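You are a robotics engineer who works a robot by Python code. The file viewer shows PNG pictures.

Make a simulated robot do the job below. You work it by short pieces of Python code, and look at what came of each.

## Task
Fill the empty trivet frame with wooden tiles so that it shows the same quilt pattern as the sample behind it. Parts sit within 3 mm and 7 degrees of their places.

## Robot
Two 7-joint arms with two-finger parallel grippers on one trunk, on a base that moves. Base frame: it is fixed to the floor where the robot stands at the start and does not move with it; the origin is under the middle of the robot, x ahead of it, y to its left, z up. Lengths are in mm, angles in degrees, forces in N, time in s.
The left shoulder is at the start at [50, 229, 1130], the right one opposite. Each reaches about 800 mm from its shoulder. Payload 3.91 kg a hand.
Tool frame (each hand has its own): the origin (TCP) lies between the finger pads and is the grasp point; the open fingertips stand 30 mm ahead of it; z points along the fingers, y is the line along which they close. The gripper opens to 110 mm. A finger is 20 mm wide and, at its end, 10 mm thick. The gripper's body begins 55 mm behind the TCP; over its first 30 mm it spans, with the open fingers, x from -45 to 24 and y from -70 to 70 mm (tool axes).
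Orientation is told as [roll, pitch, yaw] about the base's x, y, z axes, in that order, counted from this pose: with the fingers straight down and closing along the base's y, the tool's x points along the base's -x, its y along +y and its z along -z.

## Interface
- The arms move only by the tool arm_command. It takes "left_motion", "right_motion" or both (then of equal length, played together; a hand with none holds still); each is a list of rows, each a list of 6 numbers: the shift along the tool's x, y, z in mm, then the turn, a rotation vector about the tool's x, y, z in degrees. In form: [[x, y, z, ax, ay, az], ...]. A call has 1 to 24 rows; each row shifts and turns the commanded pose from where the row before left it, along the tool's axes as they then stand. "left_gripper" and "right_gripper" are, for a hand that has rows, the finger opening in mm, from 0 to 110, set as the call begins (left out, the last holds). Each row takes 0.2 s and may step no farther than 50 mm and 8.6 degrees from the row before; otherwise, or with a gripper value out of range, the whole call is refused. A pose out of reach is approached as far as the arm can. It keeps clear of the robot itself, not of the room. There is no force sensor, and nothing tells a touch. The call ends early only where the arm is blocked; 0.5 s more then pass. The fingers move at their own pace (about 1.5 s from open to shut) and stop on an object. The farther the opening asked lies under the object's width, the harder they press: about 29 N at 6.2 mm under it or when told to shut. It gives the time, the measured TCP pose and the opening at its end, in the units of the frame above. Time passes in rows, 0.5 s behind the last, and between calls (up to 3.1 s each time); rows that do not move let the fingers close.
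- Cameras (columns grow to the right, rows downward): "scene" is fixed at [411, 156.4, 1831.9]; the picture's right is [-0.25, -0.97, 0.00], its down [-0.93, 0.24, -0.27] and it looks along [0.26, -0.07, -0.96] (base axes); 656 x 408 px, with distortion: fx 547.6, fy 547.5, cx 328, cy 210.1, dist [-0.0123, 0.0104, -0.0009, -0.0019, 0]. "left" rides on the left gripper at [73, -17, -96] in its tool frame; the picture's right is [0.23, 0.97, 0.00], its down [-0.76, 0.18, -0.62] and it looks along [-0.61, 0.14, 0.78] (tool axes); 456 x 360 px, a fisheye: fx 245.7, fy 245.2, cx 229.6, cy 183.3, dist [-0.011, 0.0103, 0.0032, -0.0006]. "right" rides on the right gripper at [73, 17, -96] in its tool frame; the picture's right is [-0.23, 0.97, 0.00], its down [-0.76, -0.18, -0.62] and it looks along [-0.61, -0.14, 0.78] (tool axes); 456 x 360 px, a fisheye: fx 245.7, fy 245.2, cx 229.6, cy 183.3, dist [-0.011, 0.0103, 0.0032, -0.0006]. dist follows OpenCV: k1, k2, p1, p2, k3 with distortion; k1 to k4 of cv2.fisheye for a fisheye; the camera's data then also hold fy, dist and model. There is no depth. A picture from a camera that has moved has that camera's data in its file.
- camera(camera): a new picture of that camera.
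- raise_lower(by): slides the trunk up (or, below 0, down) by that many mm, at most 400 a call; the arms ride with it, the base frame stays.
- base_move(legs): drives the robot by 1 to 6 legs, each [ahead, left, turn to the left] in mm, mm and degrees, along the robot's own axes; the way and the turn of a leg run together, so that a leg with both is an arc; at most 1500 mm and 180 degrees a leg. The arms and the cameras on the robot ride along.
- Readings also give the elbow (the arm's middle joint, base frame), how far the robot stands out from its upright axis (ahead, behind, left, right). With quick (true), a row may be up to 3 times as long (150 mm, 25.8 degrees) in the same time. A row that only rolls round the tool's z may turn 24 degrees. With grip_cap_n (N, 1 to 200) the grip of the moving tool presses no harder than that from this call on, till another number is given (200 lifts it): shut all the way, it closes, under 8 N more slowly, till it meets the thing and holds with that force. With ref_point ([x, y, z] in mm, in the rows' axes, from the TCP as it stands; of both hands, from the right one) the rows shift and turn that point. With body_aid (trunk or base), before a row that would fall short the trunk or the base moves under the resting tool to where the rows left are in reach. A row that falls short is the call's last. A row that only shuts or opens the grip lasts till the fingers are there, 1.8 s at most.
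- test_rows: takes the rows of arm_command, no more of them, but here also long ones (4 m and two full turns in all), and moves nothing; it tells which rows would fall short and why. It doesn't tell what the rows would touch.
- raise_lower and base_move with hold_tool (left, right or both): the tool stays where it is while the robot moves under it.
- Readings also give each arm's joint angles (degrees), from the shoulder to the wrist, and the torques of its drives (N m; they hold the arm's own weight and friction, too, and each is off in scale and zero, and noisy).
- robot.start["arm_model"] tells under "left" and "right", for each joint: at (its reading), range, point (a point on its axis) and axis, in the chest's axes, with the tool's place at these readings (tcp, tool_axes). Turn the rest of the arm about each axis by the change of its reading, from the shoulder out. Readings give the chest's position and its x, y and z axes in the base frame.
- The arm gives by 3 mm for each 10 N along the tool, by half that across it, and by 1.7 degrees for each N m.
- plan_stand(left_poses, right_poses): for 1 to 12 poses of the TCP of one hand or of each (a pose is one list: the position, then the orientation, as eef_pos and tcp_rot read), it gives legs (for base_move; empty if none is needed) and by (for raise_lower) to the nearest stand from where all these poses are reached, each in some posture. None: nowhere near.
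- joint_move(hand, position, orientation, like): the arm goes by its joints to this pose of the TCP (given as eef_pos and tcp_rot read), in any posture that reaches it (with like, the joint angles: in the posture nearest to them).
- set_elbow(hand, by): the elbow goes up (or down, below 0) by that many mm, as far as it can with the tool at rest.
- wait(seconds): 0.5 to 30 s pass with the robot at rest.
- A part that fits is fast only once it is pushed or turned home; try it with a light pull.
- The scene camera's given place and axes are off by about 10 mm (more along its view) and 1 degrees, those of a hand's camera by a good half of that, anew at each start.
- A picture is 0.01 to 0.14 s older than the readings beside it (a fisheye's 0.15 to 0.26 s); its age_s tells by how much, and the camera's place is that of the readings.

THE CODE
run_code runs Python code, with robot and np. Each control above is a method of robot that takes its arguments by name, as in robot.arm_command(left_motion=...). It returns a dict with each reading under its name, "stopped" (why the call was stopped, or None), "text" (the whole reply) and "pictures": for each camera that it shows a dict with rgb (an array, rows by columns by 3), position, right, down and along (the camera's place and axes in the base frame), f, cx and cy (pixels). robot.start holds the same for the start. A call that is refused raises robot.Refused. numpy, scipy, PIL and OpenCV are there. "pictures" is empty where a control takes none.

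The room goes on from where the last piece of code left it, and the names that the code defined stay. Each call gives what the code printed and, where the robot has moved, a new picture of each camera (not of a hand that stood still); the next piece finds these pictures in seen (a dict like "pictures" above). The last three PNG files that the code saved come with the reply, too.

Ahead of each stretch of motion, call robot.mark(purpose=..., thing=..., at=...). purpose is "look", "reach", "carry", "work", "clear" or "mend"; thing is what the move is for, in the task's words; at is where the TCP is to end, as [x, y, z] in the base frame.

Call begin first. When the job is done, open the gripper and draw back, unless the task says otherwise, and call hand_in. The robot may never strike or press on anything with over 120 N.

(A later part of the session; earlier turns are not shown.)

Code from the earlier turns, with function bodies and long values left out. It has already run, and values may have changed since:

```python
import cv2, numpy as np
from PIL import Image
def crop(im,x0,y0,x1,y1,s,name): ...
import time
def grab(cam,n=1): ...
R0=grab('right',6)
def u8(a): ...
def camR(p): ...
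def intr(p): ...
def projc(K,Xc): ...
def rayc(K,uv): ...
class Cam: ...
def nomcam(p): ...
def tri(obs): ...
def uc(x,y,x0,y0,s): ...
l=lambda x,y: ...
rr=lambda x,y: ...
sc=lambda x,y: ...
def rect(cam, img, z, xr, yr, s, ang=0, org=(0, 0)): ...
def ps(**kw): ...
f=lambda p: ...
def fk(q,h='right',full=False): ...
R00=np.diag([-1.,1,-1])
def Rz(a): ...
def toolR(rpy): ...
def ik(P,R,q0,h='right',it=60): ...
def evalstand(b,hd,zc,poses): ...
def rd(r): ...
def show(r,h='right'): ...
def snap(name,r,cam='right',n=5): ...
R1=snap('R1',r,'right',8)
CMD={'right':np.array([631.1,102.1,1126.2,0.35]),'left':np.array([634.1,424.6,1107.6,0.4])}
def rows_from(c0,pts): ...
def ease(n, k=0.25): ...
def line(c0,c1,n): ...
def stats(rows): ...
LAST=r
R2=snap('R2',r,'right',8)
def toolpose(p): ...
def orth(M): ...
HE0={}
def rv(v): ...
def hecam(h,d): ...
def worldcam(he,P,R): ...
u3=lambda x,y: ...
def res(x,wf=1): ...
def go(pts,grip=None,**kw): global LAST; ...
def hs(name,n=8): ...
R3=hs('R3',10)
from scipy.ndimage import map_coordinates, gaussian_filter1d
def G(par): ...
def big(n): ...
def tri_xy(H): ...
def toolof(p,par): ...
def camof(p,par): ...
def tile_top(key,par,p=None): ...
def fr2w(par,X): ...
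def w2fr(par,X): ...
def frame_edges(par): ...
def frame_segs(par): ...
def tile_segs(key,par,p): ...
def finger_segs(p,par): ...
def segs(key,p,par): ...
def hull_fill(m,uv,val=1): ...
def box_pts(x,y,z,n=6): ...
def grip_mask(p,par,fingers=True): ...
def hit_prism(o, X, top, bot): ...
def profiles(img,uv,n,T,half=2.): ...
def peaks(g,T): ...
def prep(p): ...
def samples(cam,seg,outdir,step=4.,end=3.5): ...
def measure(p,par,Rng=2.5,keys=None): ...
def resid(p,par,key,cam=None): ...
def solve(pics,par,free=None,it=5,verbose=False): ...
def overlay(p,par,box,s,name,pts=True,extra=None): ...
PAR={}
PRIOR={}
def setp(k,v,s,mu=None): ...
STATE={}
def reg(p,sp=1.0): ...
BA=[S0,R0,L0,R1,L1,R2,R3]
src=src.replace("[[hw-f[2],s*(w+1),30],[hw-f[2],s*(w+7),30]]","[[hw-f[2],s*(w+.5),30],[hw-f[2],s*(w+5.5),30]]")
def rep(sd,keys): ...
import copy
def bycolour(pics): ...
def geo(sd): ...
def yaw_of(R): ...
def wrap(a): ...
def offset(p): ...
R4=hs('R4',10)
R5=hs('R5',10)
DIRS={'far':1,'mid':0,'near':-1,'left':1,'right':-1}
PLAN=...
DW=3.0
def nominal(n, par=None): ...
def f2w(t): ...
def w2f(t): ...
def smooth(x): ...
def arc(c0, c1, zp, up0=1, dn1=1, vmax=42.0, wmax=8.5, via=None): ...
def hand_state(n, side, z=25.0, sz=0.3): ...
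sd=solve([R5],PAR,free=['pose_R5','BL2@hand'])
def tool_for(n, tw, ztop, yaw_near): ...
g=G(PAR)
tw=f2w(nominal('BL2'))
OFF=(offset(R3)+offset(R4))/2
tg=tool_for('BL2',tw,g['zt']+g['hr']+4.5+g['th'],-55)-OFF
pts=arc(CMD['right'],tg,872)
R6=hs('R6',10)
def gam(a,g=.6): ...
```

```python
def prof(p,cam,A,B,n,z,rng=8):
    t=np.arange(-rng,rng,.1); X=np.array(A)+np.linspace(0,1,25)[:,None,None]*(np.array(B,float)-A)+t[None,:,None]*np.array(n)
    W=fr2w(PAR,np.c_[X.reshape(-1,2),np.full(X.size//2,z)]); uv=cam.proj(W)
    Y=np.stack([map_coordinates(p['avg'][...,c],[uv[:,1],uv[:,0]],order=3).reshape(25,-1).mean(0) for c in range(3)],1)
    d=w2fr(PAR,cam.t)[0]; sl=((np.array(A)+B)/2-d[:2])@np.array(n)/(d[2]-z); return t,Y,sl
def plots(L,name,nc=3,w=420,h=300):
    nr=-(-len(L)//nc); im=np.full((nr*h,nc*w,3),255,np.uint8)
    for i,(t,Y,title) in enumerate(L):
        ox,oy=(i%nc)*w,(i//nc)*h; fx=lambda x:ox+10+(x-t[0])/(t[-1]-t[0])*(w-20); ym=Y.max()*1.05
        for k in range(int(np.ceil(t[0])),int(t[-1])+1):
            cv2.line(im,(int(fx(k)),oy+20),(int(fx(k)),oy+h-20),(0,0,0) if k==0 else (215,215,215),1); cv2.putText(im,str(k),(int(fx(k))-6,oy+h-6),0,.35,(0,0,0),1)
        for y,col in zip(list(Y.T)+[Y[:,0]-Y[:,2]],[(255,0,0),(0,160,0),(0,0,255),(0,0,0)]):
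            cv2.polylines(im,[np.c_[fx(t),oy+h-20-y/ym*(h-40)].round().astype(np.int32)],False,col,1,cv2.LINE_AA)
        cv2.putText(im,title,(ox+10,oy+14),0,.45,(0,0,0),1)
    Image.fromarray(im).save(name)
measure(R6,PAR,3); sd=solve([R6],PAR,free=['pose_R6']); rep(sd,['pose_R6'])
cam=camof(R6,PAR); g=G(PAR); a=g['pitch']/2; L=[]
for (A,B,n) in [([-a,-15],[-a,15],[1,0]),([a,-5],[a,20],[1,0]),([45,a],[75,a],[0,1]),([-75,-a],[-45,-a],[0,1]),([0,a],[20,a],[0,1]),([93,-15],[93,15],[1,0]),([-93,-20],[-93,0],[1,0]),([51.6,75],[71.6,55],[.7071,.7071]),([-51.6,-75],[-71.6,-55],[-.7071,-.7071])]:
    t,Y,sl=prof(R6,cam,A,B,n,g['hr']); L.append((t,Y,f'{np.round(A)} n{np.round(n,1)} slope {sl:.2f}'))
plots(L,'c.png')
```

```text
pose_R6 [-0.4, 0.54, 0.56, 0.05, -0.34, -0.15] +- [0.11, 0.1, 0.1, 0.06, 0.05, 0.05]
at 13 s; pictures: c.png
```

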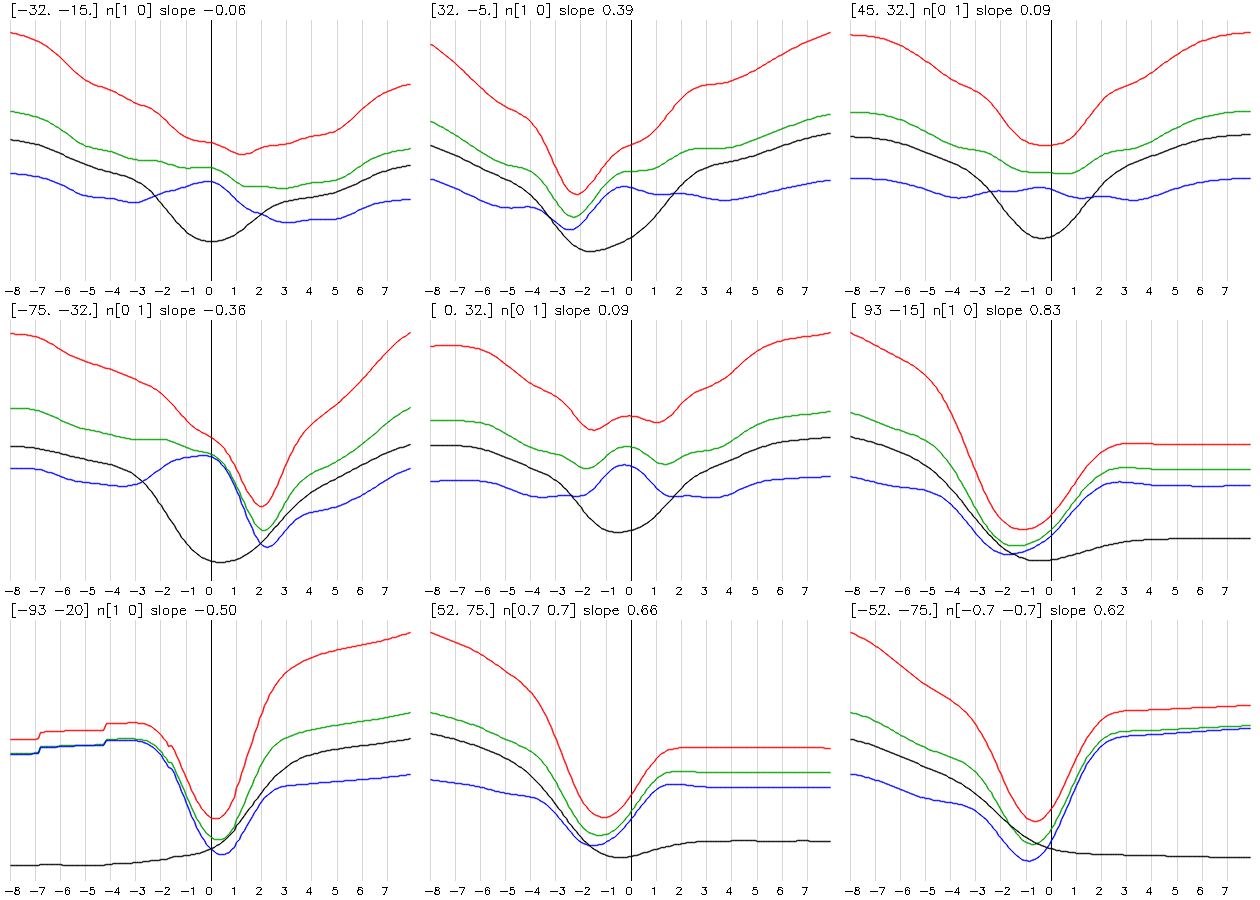

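```python
src=src.replace("""add([a+d,lo],[a+d,hi],[1,0],g['hd'],g['hf'],'divA'); add([a-d,lo],[a-d,hi],[-1,0],g['hd'],g['hf'],'divB')""","""add([a+d,lo],[a+d,hi],[1,0],g['hr'],g['hf'],'divA'); add([a-d,lo],[a-d,hi],[-1,0],g['hr'],g['hf'],'divB')""")
src=src.replace("GEO=['zt','th','HL','HS','W','hr','hf','hd','pitch','dw','inner','diag']\ndef G(par): return dict(zip(GEO,par['geo']))",
"GEO=['zt','th','HL','HS','W','hr','dep','unused','pitch','dw','di','dd']\ndef G(par):\n    g=dict(zip(GEO,par['geo'])); g['hf']=g['hr']-g['dep']; g['inner']=1.5*g['pitch']-1.5+g['di']; g['diag']=g['pitch']*2**.5+g['dd']; return g")
src=src.replace("g=np.linalg.norm(D[j],axis=1) if mode!='up' else np.maximum(D[j]@[.8,.55,.2],0)",
"g=np.maximum(D[j]@MODEW[mode],0) if mode in MODEW else np.linalg.norm(D[j],axis=1)")
src=src.replace("edge(key,idx,s,u,nn,ok,'up',sig,10)","""edge(key,idx,s,u,nn,ok,'cork',sig,5)
                if idx%2 and e[5]=='in':
                    sm=samples(cam,S[idx-1],n3,step=5.,end=4.5)
                    if sm:
                        s,X,u,nn=sm; wd=((cam.proj(S[idx,0]+s[:,None]*(S[idx,1]-S[idx,0]))-u)*nn).sum(1)
                        edge(key,idx-1,s,u,nn,okay(X,u,nn,None,3.5)&(wd>2.6),'down',.4,8)""")
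src=src.replace("return e+(bs[bi]*(idx<1000) if key in('frame','fing') else 0)","""if key=='frame': return e+np.where(idx>=1000,0,np.where(idx%2==1,bs[3+bi],bs[bi]))
    if key=='fing': return e+bs[6]
    return e""")
src+="\nMODEW={'up':[.8,.55,.2],'cork':[1.,0,-.7],'down':[-.4,-.6,-.7]}\n"
exec(src)
setp('bias',np.zeros(7),[.3]*7)
v=PAR['geo']; setp('geo',[v[0],v[1],v[2],v[3],v[4],10.9,4.2,0,63.35,3,0,0],[8,1,.4,1,5,3,.3,1,1,.3,.3,.4],[799,12.3,82.2,57.5,211,10,4.2,0,63.3,3,0,0])
t0=time.time()
for Rg in (2.2,1.8):
    for p in BA: measure(p,PAR,Rg)
    sd=solve(BA,PAR,it=3,verbose=Rg<2)
print(time.time()-t0); geo(sd); rep(sd,['he_right','frame','fing','bias','BL2@hand','pose_R3','pose_R4','pose_R5','pose_R6']); print(offset(R6))
def held(n,p):
    t,b=tile_top(STATE[n],PAR,p); return w2fr(PAR,t),w2fr(PAR,b)
def pose_of(V):
    m=(V[1]+V[2])/2; d=V[0]-m; return np.r_[((V[0]+m)/2)[:2],np.degrees(np.arctan2(d[1],d[0]))]
t,b=held('BL2',R6); print(b.round(2),pose_of(b),nominal('BL2'))
overlay(R6,PAR,(50,0,420,240),3.5,'a.png')
```

```text
chi 0.869 step 0.313
chi 0.869 step 0.092
chi 0.869 step 0.031
23.507960319519043
{'zt': (798.45, 0.5), 'th': (12.81, 0.14), 'HL': (81.9, 0.18), 'HS': (57.48, 0.18), 'W': (210.62, 0.37), 'hr': (11.75, 0.28), 'dep': (4.44, 0.17), 'unused': (0.0, 1.0), 'pitch': (63.19, 0.12), 'dw': (3.11, 0.13), 'di': (-0.18, 0.14), 'dd': (0.02, 0.13)}
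he_right [-0.09, 3.44, -2.69, 0.37, -0.08, 0.2] +- [0.28, 0.18, 0.37, 0.06, 0.06, 0.05]
frame [687.24, 274.78, -9.94] +- [0.36, 0.37, 0.08]
fing [9.83, 0.39, 0.17] +- [0.2, 0.14, 0.36]
bias [-0.0, 0.22, 0.32, 0.04, 0.06, 0.1, -0.43] +- [0.08, 0.1, 0.13, 0.09, 0.09, 0.11, 0.23]
BL2@hand [-0.18, -0.71, 24.98, 89.87, -0.0, 0.07] +- [0.26, 0.11, 0.27, 0.18, 0.29, 0.27]
pose_R3 [0.21, -0.05, -0.37, 0.05, 0.1, 0.18] +- [0.32, 0.3, 0.27, 0.06, 0.07, 0.06]
pose_R4 [0.68, 0.21, 0.38, -0.01, 0.02, -0.08] +- [0.3, 0.29, 0.25, 0.07, 0.07, 0.06]
pose_R5 [0.63, -0.15, -0.27, 0.02, 0.01, -0.06] +- [0.31, 0.3, 0.25, 0.07, 0.07, 0.06]
pose_R6 [-0.29, 0.31, 0.42, 0.05, -0.21, -0.11] +- [0.33, 0.34, 0.25, 0.06, 0.06, 0.06]
[-0.61242146  1.0663161  -0.06369707 -0.13226177]
[[ 28.84 -33.43  14.86]
 [-29.07 -33.22  14.85]
 [ 28.63 -91.34  14.87]] [ 14.30868206 -47.85578412  44.79245711] [ 14.95085655 -48.24364755  45.        ]
at 13 s; pictures: a.png
```

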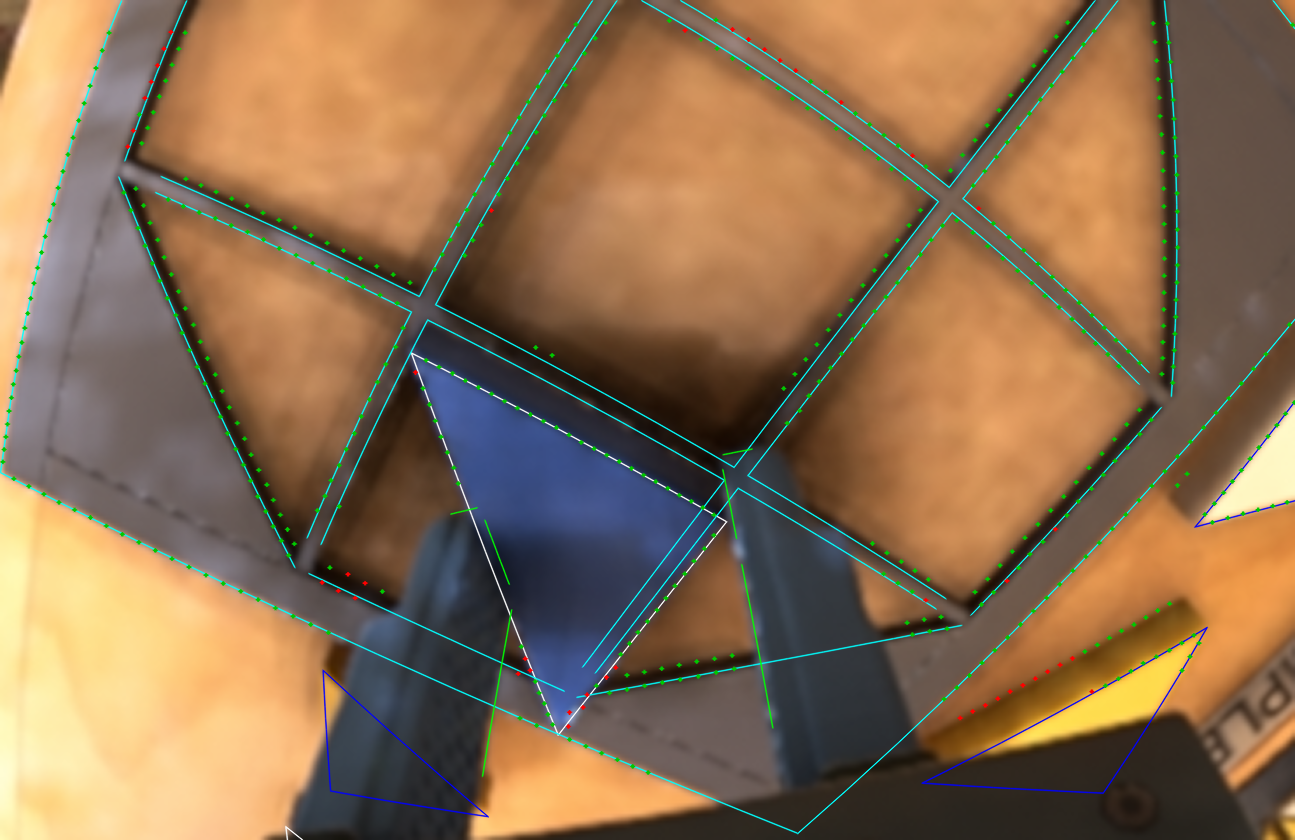

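```python
def corr(n,p,target):
    t,b=held(n,p); cur=pose_of(b); d=np.array(target)-cur; d[2]=wrap(d[2])
    return Rz(PAR['frame'][2])[:2,:2]@d[:2],d[2],t[:,2].mean(),cur
def sink(d,da,dz,n=3):
    c=CMD['right']; f={3:([.8,1,1],[.15,.65,1]),2:([1,1],[.4,1]),4:([.7,1,1,1],[.08,.4,.8,1])}[n]
    return [c+np.r_[d*a,dz*b,da*a] for a,b in zip(*f)]
d,da,zt_,cur=corr('BL2',R6,nominal('BL2')); print(d,da,zt_)
r=go(sink(d,da,-7.9))
R7=hs('R7',10); reg(R7,.6); BA.append(R7)
for Rg in (3,1.8): measure(R7,PAR,Rg); sd=solve([R7],PAR,free=['pose_R7'])
rep(sd,['pose_R7']); print(offset(R7)); t,b=held('BL2',R7); print(b.round(2),pose_of(b),nominal('BL2'))
overlay(R7,PAR,(100,20,340,240),5,'a.png'); crop(gam(R7['avg']),130,40,330,240,6,'b.png')
```

```text
[ 0.56560601 -0.49286506] 0.2075428935948196 27.664321083107513
t 13.8 stopped None | pos [693.8, 225.0, 844.6] rot [0.1, -0.1, -54.6] w 41.0 | q [84.3, 21.1, -101.2, 93.7, -96.4, 77.2, -51.2] elbow [596.4, -52.3, 1101.8] chest [248.6, 270.0, 1135.8]
   cmd [694.71 224.2  843.26 -54.67] rows (3, np.float64(4.0), np.float64(0.2)) 
pose_R7 [-0.84, -0.11, -1.54, -0.04, 0.14, 0.04] +- [0.08, 0.08, 0.08, 0.06, 0.04, 0.04]
[-1.28963772  0.28832332 -0.87551452  0.10931765]
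[[ 28.81 -34.59   6.14]
 [-29.11 -34.83   6.17]
 [ 29.05 -92.5    6.14]] [ 14.39148674 -49.12963737  45.2415463 ] [ 14.95085655 -48.24364755  45.        ]
at 14 s; pictures: scene, right, a.png, b.png
```

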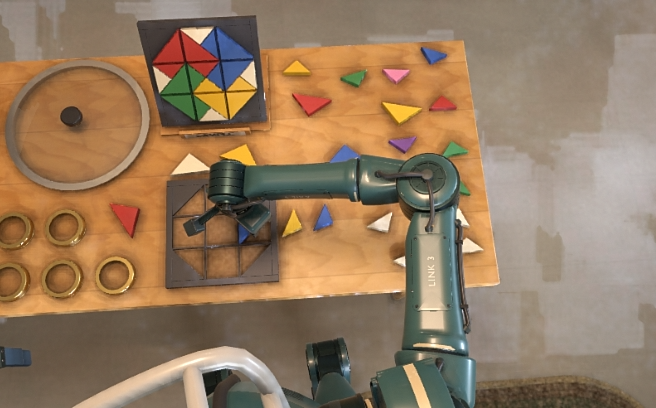

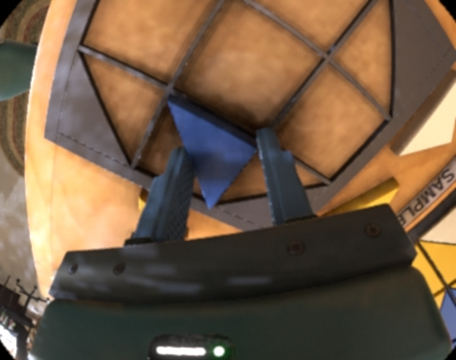

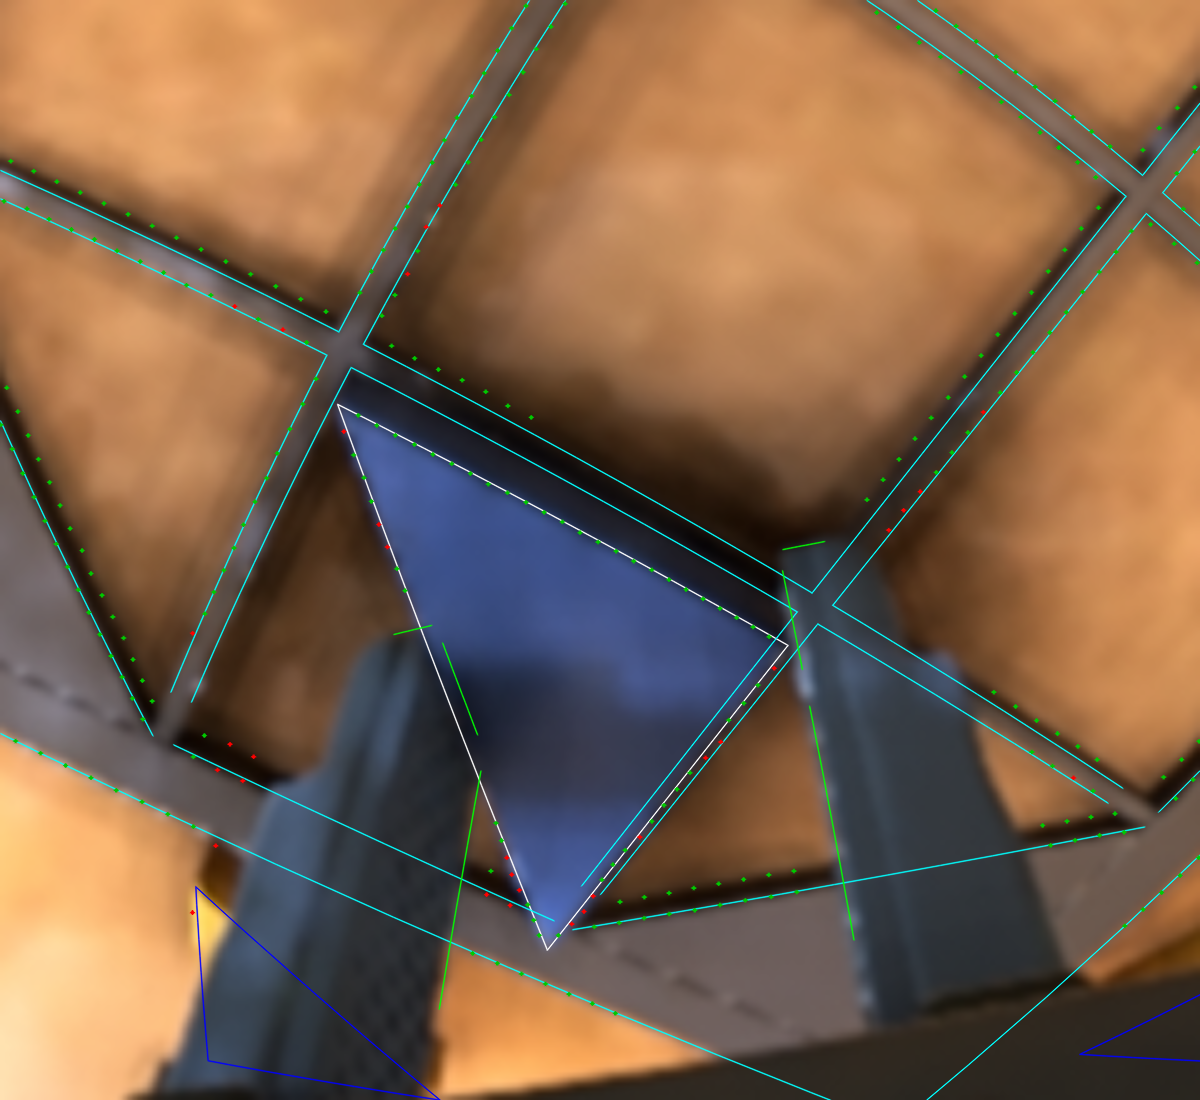

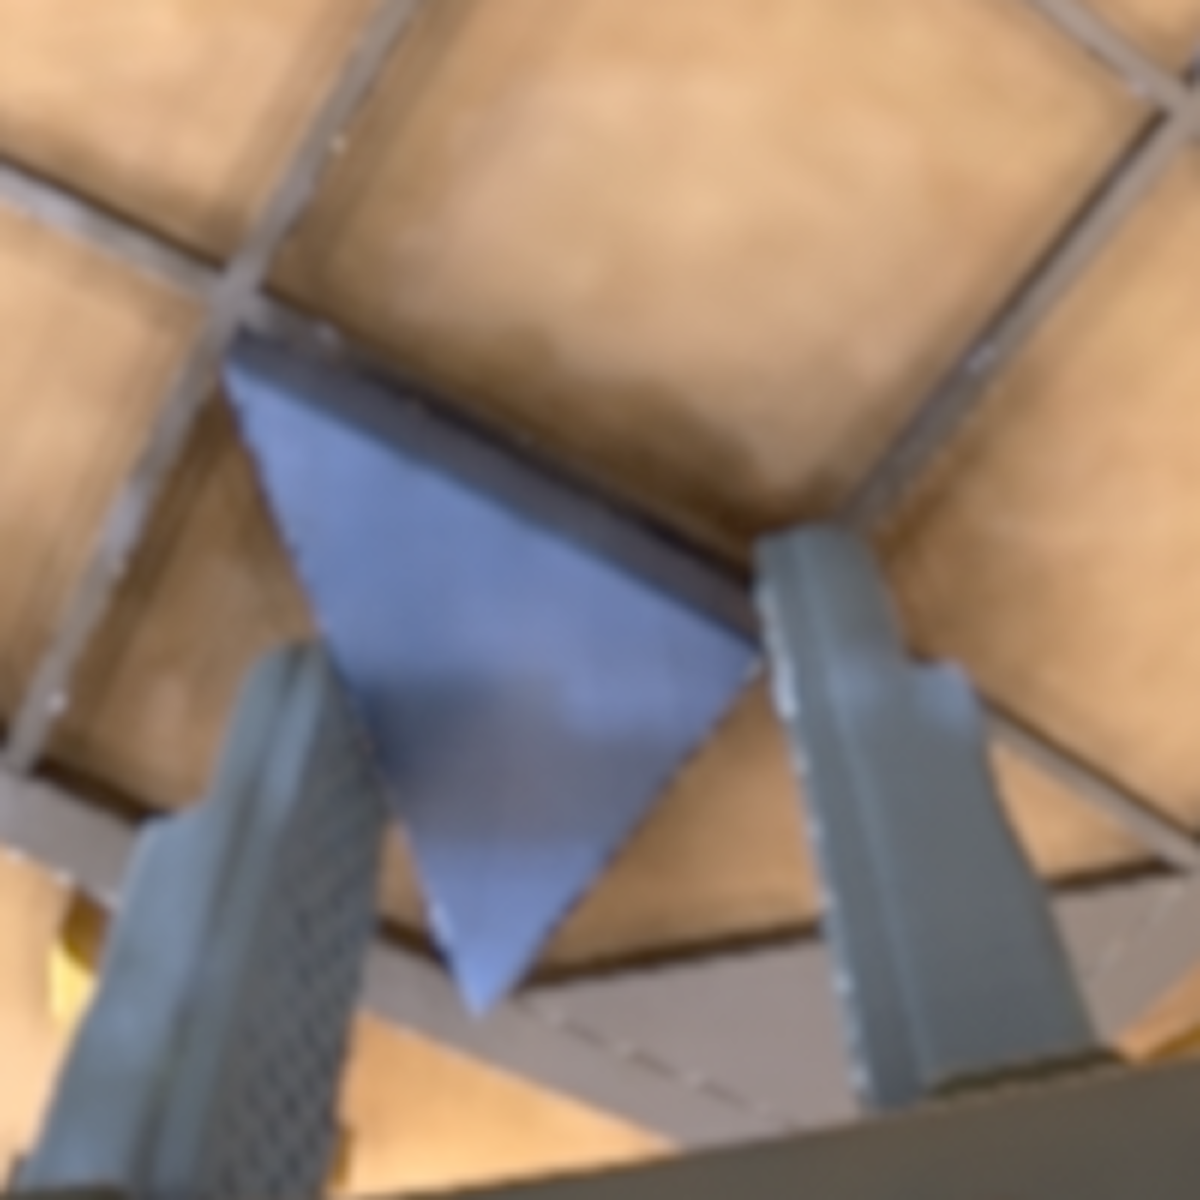

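```python
def tilt(R): M=R@R00; return np.degrees([-M[1,2],M[0,2]])
def fkw(p):
    r=p['r']; P,R=fk(r['right_joint angles']); Rb=Rz(BASE[2]); return Rb@P+[BASE[0],BASE[1],r['chest position'][2]],Rb@R
BASE=[248.8,270.0,0.33]
def table(ps_):
    for p in ps_:
        c=p['cmd']; Rp=camR(p)@HE0['right'][0].T; Pp=p['position']-Rp@HE0['right'][1]
        f=lambda P,R:str(np.r_[P-c[:3],tilt(R),wrap(yaw_of(R)-c[3])].round(2).tolist())
        print(p['name'],'read',f(*toolpose(p)),'pic',f(Pp,Rp)); print('     fk',f(*fkw(p)),'vis',f(*toolof(p,PAR)))
table([R2,R3,R4,R5,R6,R7])
for _ in range(3):
    q=robot.camera(camera='right')['pictures']['right']; print(q['position'],q['along'],q['right'],q['age_s'])
print(LAST['text'])
```

```text
R2 read [0.3, 0.2, 0.5, -0.0, 0.0, 0.1] pic [-0.47, -1.13, -0.47, -0.1, -0.01, 0.05]
     fk [-0.48, 0.63, -0.03, -0.04, -0.02, -0.01] vis [-0.54, 0.06, 0.17, -0.01, 0.04, 0.1]
R3 read [-1.0, 1.5, 0.8, -0.07, 0.12, -0.1] pic [-1.34, -0.22, -1.05, -0.22, 0.3, -0.07]
     fk [-0.24, 1.63, 0.02, -0.12, 0.12, -0.1] vis [-0.29, 0.7, 0.03, -0.02, 0.23, 0.08]
R4 read [-0.79, -0.28, -0.06, -0.23, 0.28, 0.1] pic [0.13, -1.75, -1.3, -0.19, 0.37, 0.08]
     fk [-0.48, 0.81, 0.03, -0.12, 0.21, 0.03] vis [0.28, 0.07, 0.35, -0.24, 0.3, 0.01]
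R5 read [-0.89, 0.22, -0.06, -0.23, 0.28, 0.1] pic [0.09, -1.26, -1.21, -0.19, 0.36, 0.11]
     fk [-0.48, 0.81, 0.03, -0.12, 0.21, 0.03] vis [0.19, -0.04, -0.3, -0.21, 0.28, 0.04]
R6 read [-0.64, 1.51, -0.96, -0.12, 0.16, -0.02] pic [-0.96, 0.09, -0.93, -0.2, 0.02, 0.01]
     fk [-1.67, 2.24, -0.96, -0.09, 0.03, -0.02] vis [-0.61, 1.07, -0.06, -0.07, -0.05, -0.13]
R7 read [-0.91, 0.8, 1.34, -0.02, -0.14, 0.07] pic [0.15, -0.5, -0.41, -0.18, -0.07, 0.17]
     fk [-0.52, 0.88, 0.48, -0.04, -0.07, 0.06] vis [-1.29, 0.29, -0.88, -0.06, -0.0, 0.11]
[666.2 293.3 938.6] [ 0.2382 -0.5778 -0.7807] [9.250e-01 3.801e-01 8.000e-04] 0.17
[666.2 293.3 938.6] [ 0.2382 -0.5778 -0.7807] [9.250e-01 3.801e-01 8.000e-04] 0.17
[666.2 293.3 938.6] [ 0.2382 -0.5778 -0.7807] [9.250e-01 3.801e-01 8.000e-04] 0.17
clock: 13.8
left_eef_pos: [501.3, 589.9, 1100.0]
left_tcp_rot: [0.1, -0.1, 0.5]
left_grip_width: 110.1
left_joint angles: [114.2, 84.6, -76.7, 134.8, -60.1, 113.8, -123.0]
left_joint torques: [4.69, -3.25, 2.53, -3.2, -0.04, 0.05, 0.16]
left_elbow: [338.2, 806.0, 1157.6]
right_eef_pos: [693.8, 225.0, 844.6]
right_tcp_rot: [0.1, -0.1, -54.6]
right_grip_width: 41.0
right_joint angles: [84.3, 21.1, -101.2, 93.7, -96.4, 77.2, -51.2]
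right_joint torques: [12.47, -1.72, 5.58, 0.79, 0.12, -0.38, -0.11]
right_elbow: [596.4, -52.3, 1101.8]
right joints allow a turn about the tool's z of: [220.0, -120.0]
trunk travel left (down, up): [-356.0, 147.0]
robot x, y, heading: [247.7, 267.1, 0.4]
stands out: [504.0, 295.0, 599.0, 384.0]
chest position: [248.6, 270.0, 1135.8]
chest axes: [[1.0, 0.0061, 0.0003], [-0.0061, 1.0, 0.0001], [-0.0003, -0.0001, 1.0]]
at 14 s; pictures: none, as the robot has not moved
```

```python
def relmove(pa,pb,z=None):
    # dense alignment on the frame's top plane / floor, by feature flow
    g=G(PAR); ca=camof(pa,PAR); A=pa['avg'].mean(2).astype(np.float32); B=pb['avg'].mean(2).astype(np.float32)
    par=copy.deepcopy(PAR)
    for k in ('pose_'+pa['name'],'pose_'+pb['name']): PRIOR[k]=(PRIOR[k][0],np.array([3,3,3,1,1,1.]))
    for p in (pa,pb):
        for _ in range(2): measure(p,par,1.8); s=solve([p],par,free=['pose_'+p['name']])
        P,R=toolof(p,par); print(p['name'],(P-p['cmd'][:3]).round(2),tilt(R).round(2),round(wrap(yaw_of(R)-p['cmd'][3]),2),s['pose_'+p['name']].round(2))
    for k in ('pose_'+pa['name'],'pose_'+pb['name']): PRIOR[k]=(PRIOR[k][0],np.array([.6,.6,.42,.08,.08,.1]))
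relmove(R6,R7)
for p in (R6,R7):
    measure(p,PAR,1.8); m=p['meas']['frame']; e=resid(p,PAR,'frame'); print(p['name'],{int(i):round(float(np.median(e[m[:,0]==i])),2) for i in np.unique(m[:,0])})
    m=p['meas']['BL2@hand']; e=resid(p,PAR,'BL2@hand'); print({int(i):round(float(np.median(e[m[:,0]==i])),2) for i in np.unique(m[:,0])})
g=G(PAR)
ims=[gam(rect(camof(p,PAR),p['avg'],g['zt']+g['hr'],(-110,110),(-110,70),3.5,PAR['frame'][2],PAR['frame'][:2])) for p in (R6,R7)]
Image.fromarray(np.hstack(ims)).save('a.png'); Image.fromarray(u8(128+3*(ims[0].astype(float)-ims[1]))).save('b.png')
```

```text
R6 [-0.78  1.06 -0.12] [-0.08 -0.16] -0.14 [0.09 0.11 0.1  0.09 0.05 0.04]
R7 [-1.23  0.27 -0.91] [-0.04  0.05] 0.09 [0.09 0.1  0.09 0.09 0.05 0.05]
R6 {0: 0.05, 2: 0.32, 3: -0.13, 4: 0.11, 5: 0.02, 10: 0.14, 13: 0.16, 14: -0.01, 17: 0.38, 18: 0.02, 24: 0.01, 27: -0.01, 28: -0.5, 31: -0.27, 36: 0.16, 38: 0.55, 39: 0.01, 40: 0.26, 41: 0.15, 46: 0.13, 49: -0.18, 50: 0.16, 53: -0.02, 54: -0.11, 56: 0.76, 57: -0.51, 58: 0.17, 59: 0.05, 60: 0.26, 63: 0.16, 67: 0.03, 68: 0.47, 71: 0.14}
{0: -0.03, 2: -0.34, 4: 0.22}
R7 {0: -0.01, 2: 0.3, 3: -0.16, 4: 0.12, 5: 0.03, 10: 0.43, 13: 0.02, 14: 0.16, 17: 0.24, 24: 0.03, 27: 0.02, 28: -0.23, 31: -0.2, 36: 0.26, 38: 0.54, 39: -0.11, 40: 0.23, 41: 0.01, 46: 0.01, 49: -0.02, 50: 0.03, 54: 0.01, 56: 0.75, 57: -0.4, 58: 0.11, 59: -0.01, 60: 0.36, 63: 0.12, 67: 0.11, 68: 0.42, 71: 0.21}
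{0: 0.22, 2: -0.38, 4: -0.4}
at 14 s; pictures: a.png, b.png
```

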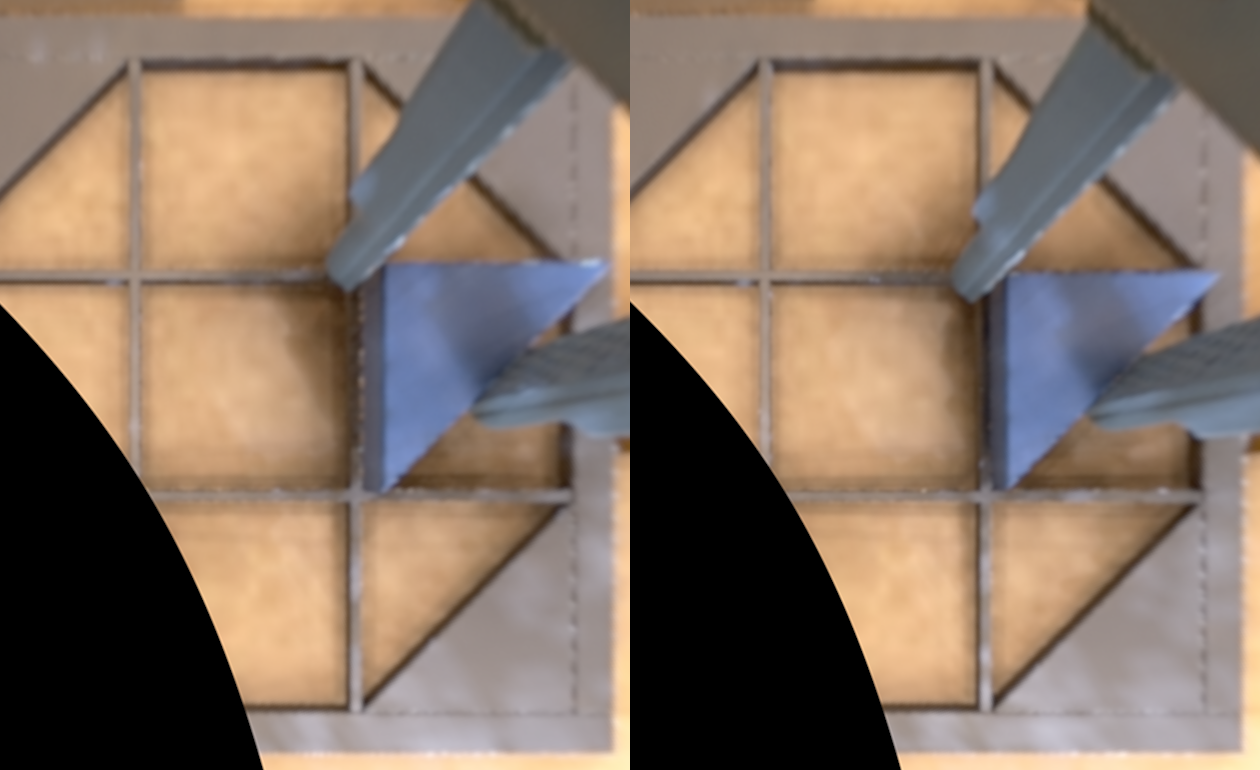

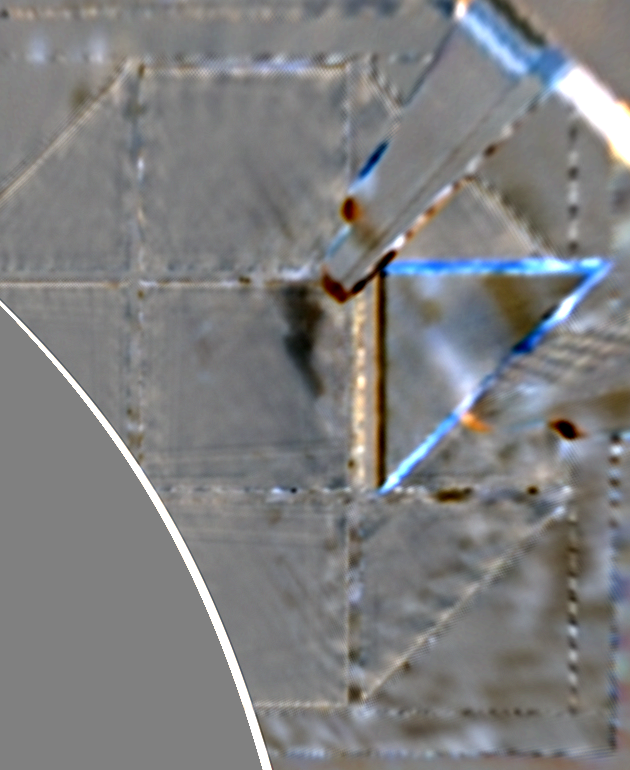

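```python
def flow(pa,pb,pts,win=21):
    A=u8(pa['avg'].mean(2));B=u8(pb['avg'].mean(2)); q,st,_=cv2.calcOpticalFlowPyrLK(A,B,np.float32(pts),None,winSize=(win,win),maxLevel=1,criteria=(3,50,.001)); return (q-np.float32(pts)).round(2).tolist()
print('R4->R5',flow(R4,R5,[(125,59),(296,21),(386,47),(335,81),(328,115),(355,165),(401,136),(443,100)]))
R7b=grab('right',8)
print('R7->now',flow(R7,R7b,[(78,46),(169,89),(328,57),(390,120),(331,183),(132,166),(47,137)]))
print('R6->R7 held tile',flow(R6,R7,[(168,100),(210,203)],11))
Image.fromarray(cv2.resize(u8(128+4*(R5['avg']-R4['avg']))[:260],None,fx=2.5,fy=2.5)).save('a.png')
Image.fromarray(cv2.resize(u8(128+4*(R7['avg']-R6['avg']))[:260],None,fx=2.5,fy=2.5)).save('b.png')
```

```text
R4->R5 [[-0.8700000047683716, -1.7999999523162842], [0.8700000047683716, -0.05999999865889549], [0.4300000071525574, 0.27000001072883606], [1.4500000476837158, -0.27000001072883606], [2.2899999618530273, 0.5699999928474426], [-0.14000000059604645, -1.5399999618530273], [-0.4300000071525574, -0.18000000715255737], [0.4699999988079071, -0.5299999713897705]]
R7->now [[-0.03999999910593033, -0.019999999552965164], [-0.10000000149011612, -0.029999999329447746], [0.05000000074505806, -0.019999999552965164], [-0.019999999552965164, 0.029999999329447746], [0.05000000074505806, 0.009999999776482582], [-0.07000000029802322, 0.03999999910593033], [-0.20000000298023224, 0.05999999865889549]]
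R6->R7 held tile [[-0.18000000715255737, 0.4699999988079071], [-0.7300000190734863, 4.039999961853027]]
at 14 s; pictures: a.png, b.png
```

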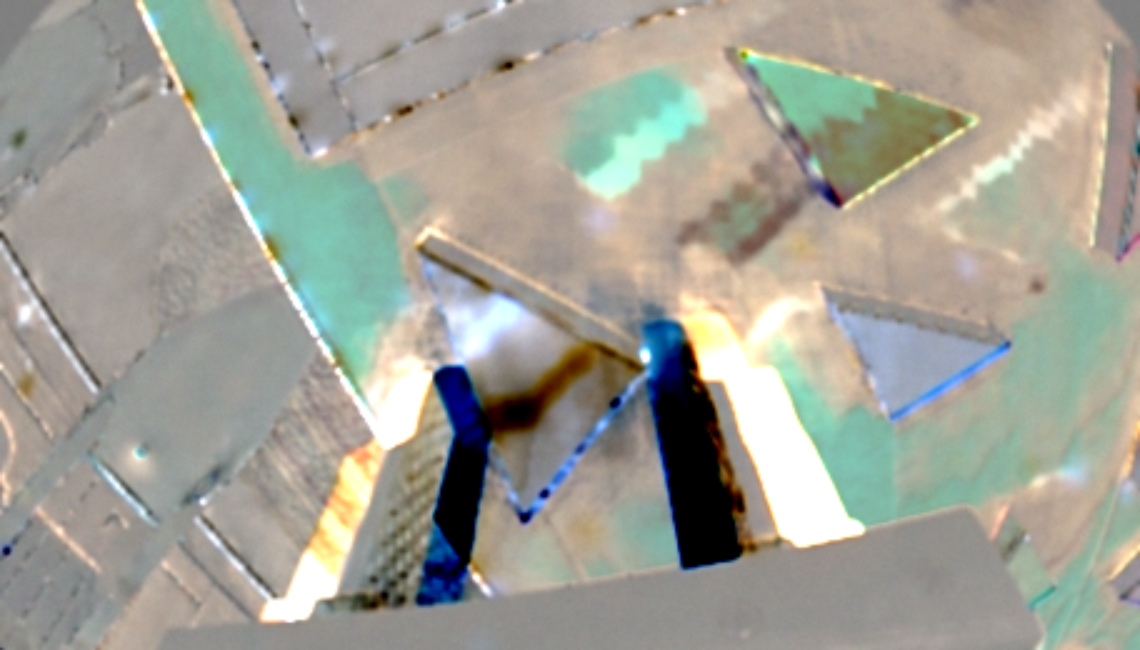

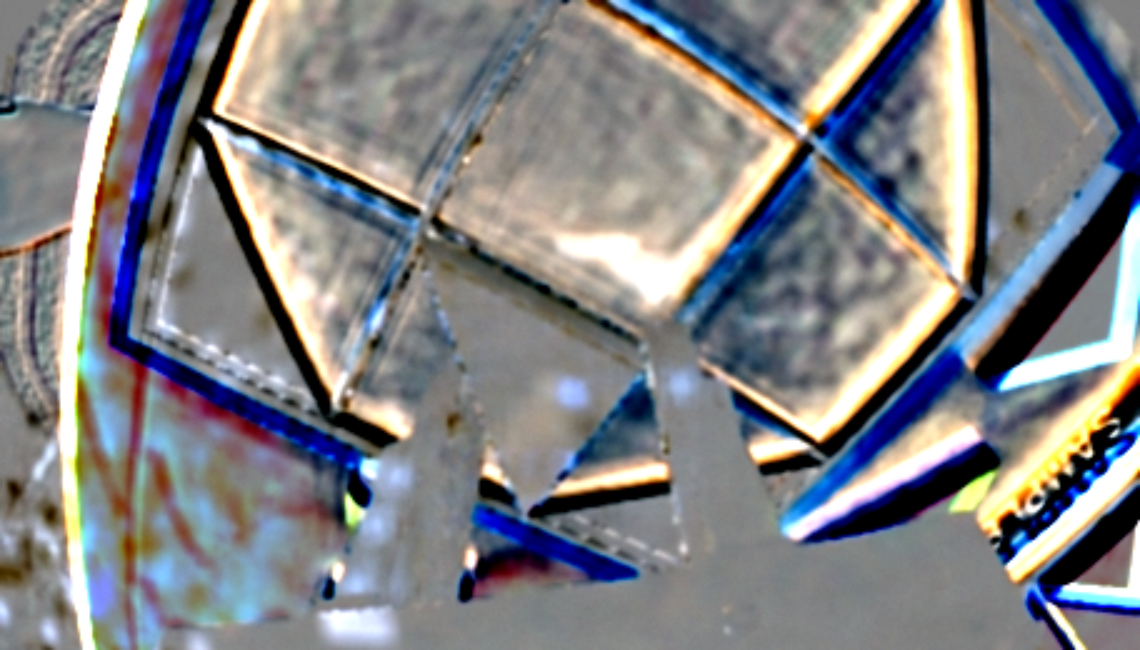

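```python
def fitpose(p,free=(),Rg=(3,1.8)):
    for R_ in Rg: measure(p,PAR,R_); s=solve([p],PAR,free=['pose_'+p['name']]+list(free))
    return s
def look(name,free=(),n=8,Rg=(3,1.8)):
    p=hs(name,n); reg(p,.8); PRIOR['pose_'+name]=(np.zeros(6),np.array([.8,.8,.7,.12,.12,.12])); BA.append(p); s=fitpose(p,free,Rg)
    P,R=toolof(p,PAR); print(name,'offset',offset(p).round(2),'tilt',tilt(R).round(2),'sd',s['pose_'+name][:3].round(2)); rep(s,free); return p
d,da,_,cur=corr('BL2',R7,nominal('BL2')+[.3,.3,0]); print(d,da)
c=CMD['right']+np.r_[d,.3,da]
r=go([c,c,c])
R8=look('R8'); t,b=held('BL2',R8); print(b.round(2),pose_of(b).round(2),nominal('BL2').round(2))
m=R8['meas']['BL2@hand']; e=resid(R8,PAR,'BL2@hand'); print({int(i):round(float(np.median(e[m[:,0]==i])),2) for i in np.unique(m[:,0])})
table([R8])
```

```text
[1.05114423 1.01989418] -0.2415462990335584
t 14.5 stopped None | pos [693.7, 225.1, 844.6] rot [0.0, -0.2, -54.8] w 41.0 | q [84.3, 21.0, -101.2, 93.6, -96.3, 77.3, -50.9] elbow [597.5, -50.4, 1099.1] chest [248.4, 269.8, 1135.8]
   cmd [695.76 225.22 843.56 -54.91] rows (3, np.float64(1.5), np.float64(0.2)) 
R8 offset [-2.35 -0.57 -1.19  0.01] tilt [-0.13 -0.02] sd [0.08 0.08 0.08]
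[[ 28.88 -34.55   6.11]
 [-29.04 -34.46   6.12]
 [ 28.78 -92.47   6.18]] [ 14.37 -49.01  44.9 ] [ 14.95 -48.24  45.  ]
{0: 0.33, 2: -0.56, 4: -0.23}
R8 read [-2.06, -0.12, 1.04, -0.16, -0.12, 0.11] pic [-1.07, -1.92, -0.11, -0.2, -0.02, 0.09]
     fk [-1.75, 0.12, 0.16, -0.12, 0.03, -0.02] vis [-2.35, -0.57, -1.19, -0.13, -0.02, 0.01]
at 15 s; pictures: scene
```

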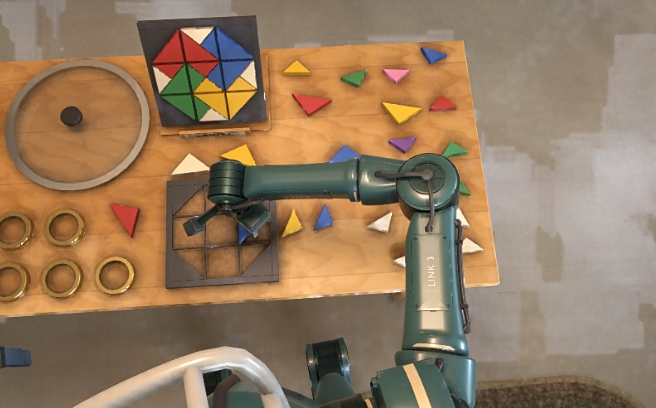

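```python
for p in (R0,R1,R2,R3,R4,R5,R6,R7,R8): print(p['name'],p['r']['right_joint torques'],p['r']['right_joint angles'])
def jac(p):
    P,R,pts,axs=fk(p['r']['right_joint angles'],full=True); tip=P+R[:,2]*30; return np.cross(axs,(tip-pts)/1000)
J=jac(R8); print(J.round(2))
for a,b in((R6,R7),(R6,R8)):
    dt=np.array(b['r']['right_joint torques'])-a['r']['right_joint torques']; w=1/np.array([.3,.3,.3,.3,.08,.08,.08])
    print('force by the tool',np.linalg.lstsq(J*w[:,None],dt*w,rcond=None)[0].round(1))
crop(gam(R8['avg'],.5),150,70,290,220,8,'a.png')
```

```text
right0 [10.98, -2.08, 5.4, -1.53, 0.04, -0.08, -0.14] [100.6, 41.8, -66.7, 109.6, -70.8, 115.2, -106.1]
R1 [10.87, -1.79, 5.47, -1.35, 0.04, -0.16, -0.14] [100.6, 41.7, -66.8, 109.6, -70.8, 115.2, -106.1]
R2 [10.04, -1.54, 5.69, -0.55, -0.01, -0.2, -0.17] [97.8, 45.1, -91.3, 124.5, -83.1, 90.4, -48.3]
R3 [9.41, -1.73, 5.43, 0.48, -0.01, -0.11, -0.09] [87.0, 47.6, -100.3, 128.8, -99.4, 81.7, 8.5]
R4 [9.75, -0.59, 5.28, 1.67, -0.03, -0.17, -0.16] [81.1, 47.2, -103.8, 126.5, -107.1, 77.7, 8.8]
R5 [9.78, -0.87, 5.32, 1.5, 0.06, -0.08, -0.13] [81.1, 47.2, -103.8, 126.5, -107.1, 77.7, 8.8]
R6 [12.91, -1.99, 6.31, 0.19, 0.14, -0.02, -0.18] [84.9, 21.0, -100.8, 94.2, -95.8, 77.9, -50.5]
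R7 [12.47, -1.72, 5.58, 0.79, 0.12, -0.38, -0.11] [84.3, 21.1, -101.2, 93.7, -96.4, 77.2, -51.2]
R8 [12.71, -2.12, 6.21, -0.28, -0.28, -0.75, -0.09] [84.3, 21.0, -101.2, 93.6, -96.3, 77.3, -50.9]
[[ 0.32  0.    0.39]
 [ 0.18 -0.42 -0.02]
 [ 0.13  0.26  0.31]
 [-0.32  0.15  0.03]
 [-0.21  0.06 -0.  ]
 [-0.06 -0.21  0.  ]
 [-0.    0.   -0.  ]]
force by the tool [ 0.5  1.1 -2.2]
force by the tool [ 2.8  2.4 -3.1]
at 15 s; pictures: a.png
```

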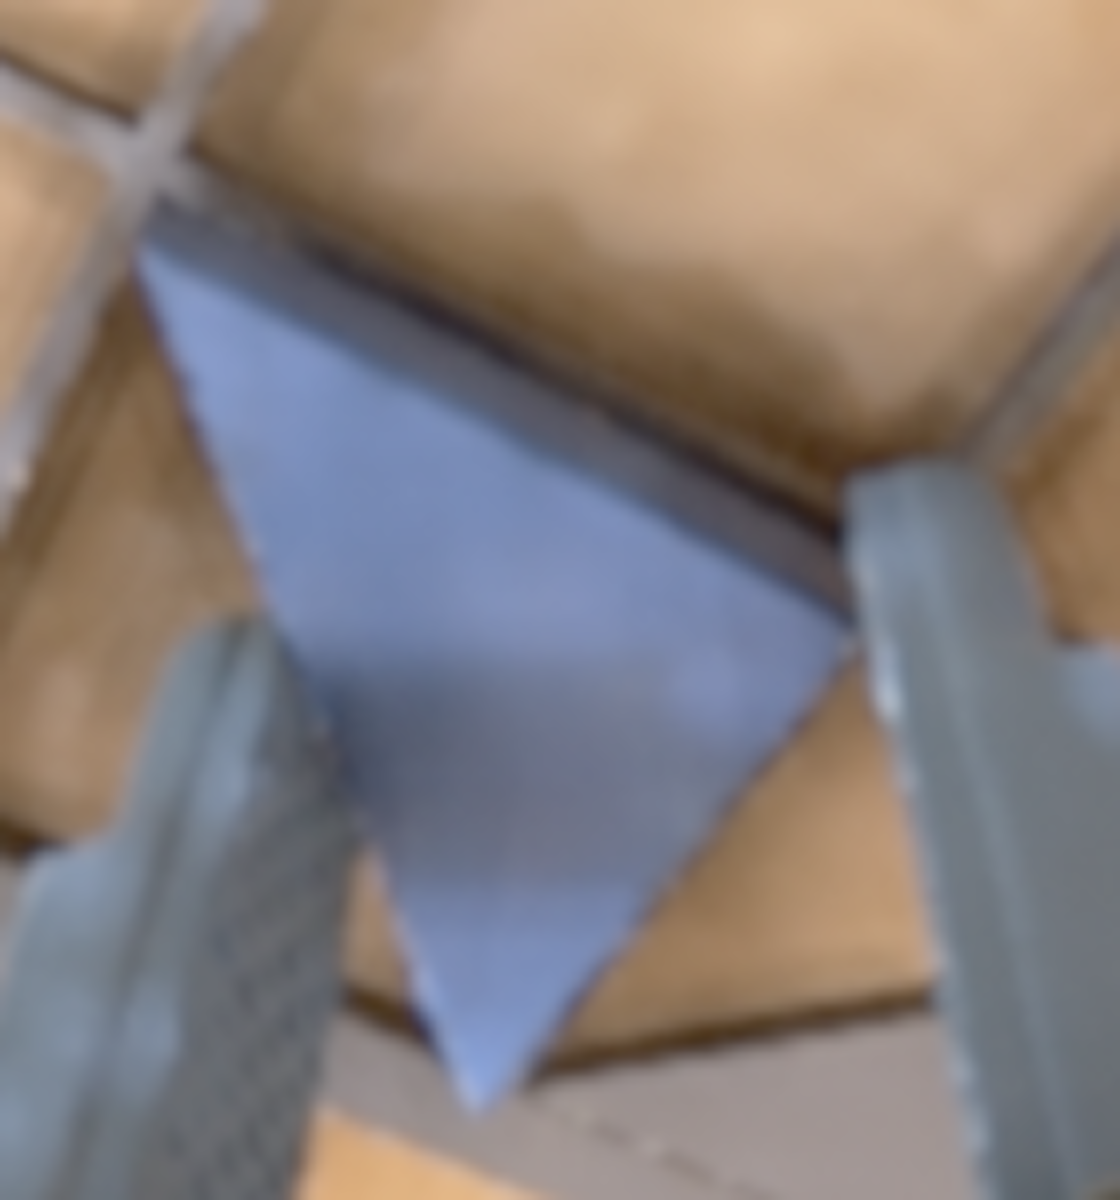

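```python
c=CMD['right']+[0,0,1.3,0]
r=go([c,c,c])
R9=look('R9'); t,b=held('BL2',R9); print(b.round(2),pose_of(b).round(2),nominal('BL2').round(2))
def edgeres(p,k):
    m=p['meas'][k]; e=resid(p,PAR,k); return {int(i):round(float(np.median(e[m[:,0]==i])),2) for i in np.unique(m[:,0])}
print(edgeres(R9,'BL2@hand'), r['right_joint torques']); table([R9])
```

```text
t 15.2 stopped None | pos [693.8, 225.2, 844.7] rot [-0.1, -0.2, -54.8] w 41.0 | q [84.3, 20.9, -101.2, 93.6, -96.3, 77.4, -50.9] elbow [597.5, -50.4, 1099.1] chest [248.6, 269.9, 1135.7]
   cmd [695.76 225.22 844.86 -54.91] rows (3, np.float64(1.3), np.float64(0.0)) 
R9 offset [-2.3  -0.53 -2.39  0.01] tilt [-0.17  0.06] sd [0.08 0.09 0.08]
[[ 28.86 -34.55   6.18]
 [-29.05 -34.45   6.26]
 [ 28.77 -92.46   6.31]] [ 14.36 -49.    44.9 ] [ 14.95 -48.24  45.  ]
{0: 0.3, 2: -0.54, 4: -0.24} [13.35, -2.55, 6.76, -0.24, -0.25, -0.68, -0.08]
R9 read [-1.96, -0.02, -0.16, -0.22, -0.03, 0.11] pic [-1.0, -1.91, -1.38, -0.26, 0.06, 0.09]
     fk [-2.16, 0.53, -1.2, -0.21, 0.06, 0.08] vis [-2.3, -0.53, -2.39, -0.17, 0.06, 0.01]
at 15 s; pictures: scene
```

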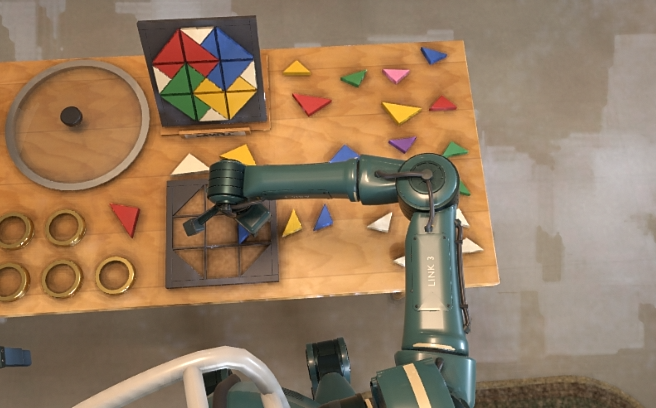

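```python
c=CMD['right']+[0,0,1.5,0]
r=go([c,c,c])
R10=look('R10'); t,b=held('BL2',R10); print(b.round(2),pose_of(b).round(2),nominal('BL2').round(2))
print(edgeres(R10,'BL2@hand'), r['right_joint torques']); table([R10])
```

```text
t 15.9 stopped None | pos [694.3, 223.3, 844.8] rot [-0.2, 0.0, -54.9] w 41.0 | q [84.4, 20.9, -101.1, 93.4, -96.1, 77.5, -51.1] elbow [594.1, -52.1, 1103.8] chest [248.8, 269.9, 1135.7]
   cmd [695.76 225.22 846.36 -54.91] rows (3, np.float64(1.5), np.float64(0.0)) 
R10 offset [-0.96 -0.78 -2.86 -0.05] tilt [-0.18  0.14] sd [0.08 0.09 0.08]
[[ 30.19 -34.59   7.19]
 [-27.72 -34.44   7.35]
 [ 30.03 -92.51   7.33]] [ 15.67 -49.03  44.84] [ 14.95 -48.24  45.  ]
{0: 0.32, 2: -0.54, 4: -0.24} [14.38, -2.66, 7.31, 0.01, -0.18, -0.6, -0.11]
R10 read [-1.46, -1.92, -1.56, -0.12, 0.16, 0.01] pic [-0.71, -1.52, -1.46, -0.31, 0.15, 0.04]
     fk [-1.06, 0.32, -1.57, -0.19, 0.1, 0.03] vis [-0.96, -0.78, -2.86, -0.18, 0.14, -0.05]
at 16 s; pictures: scene
```

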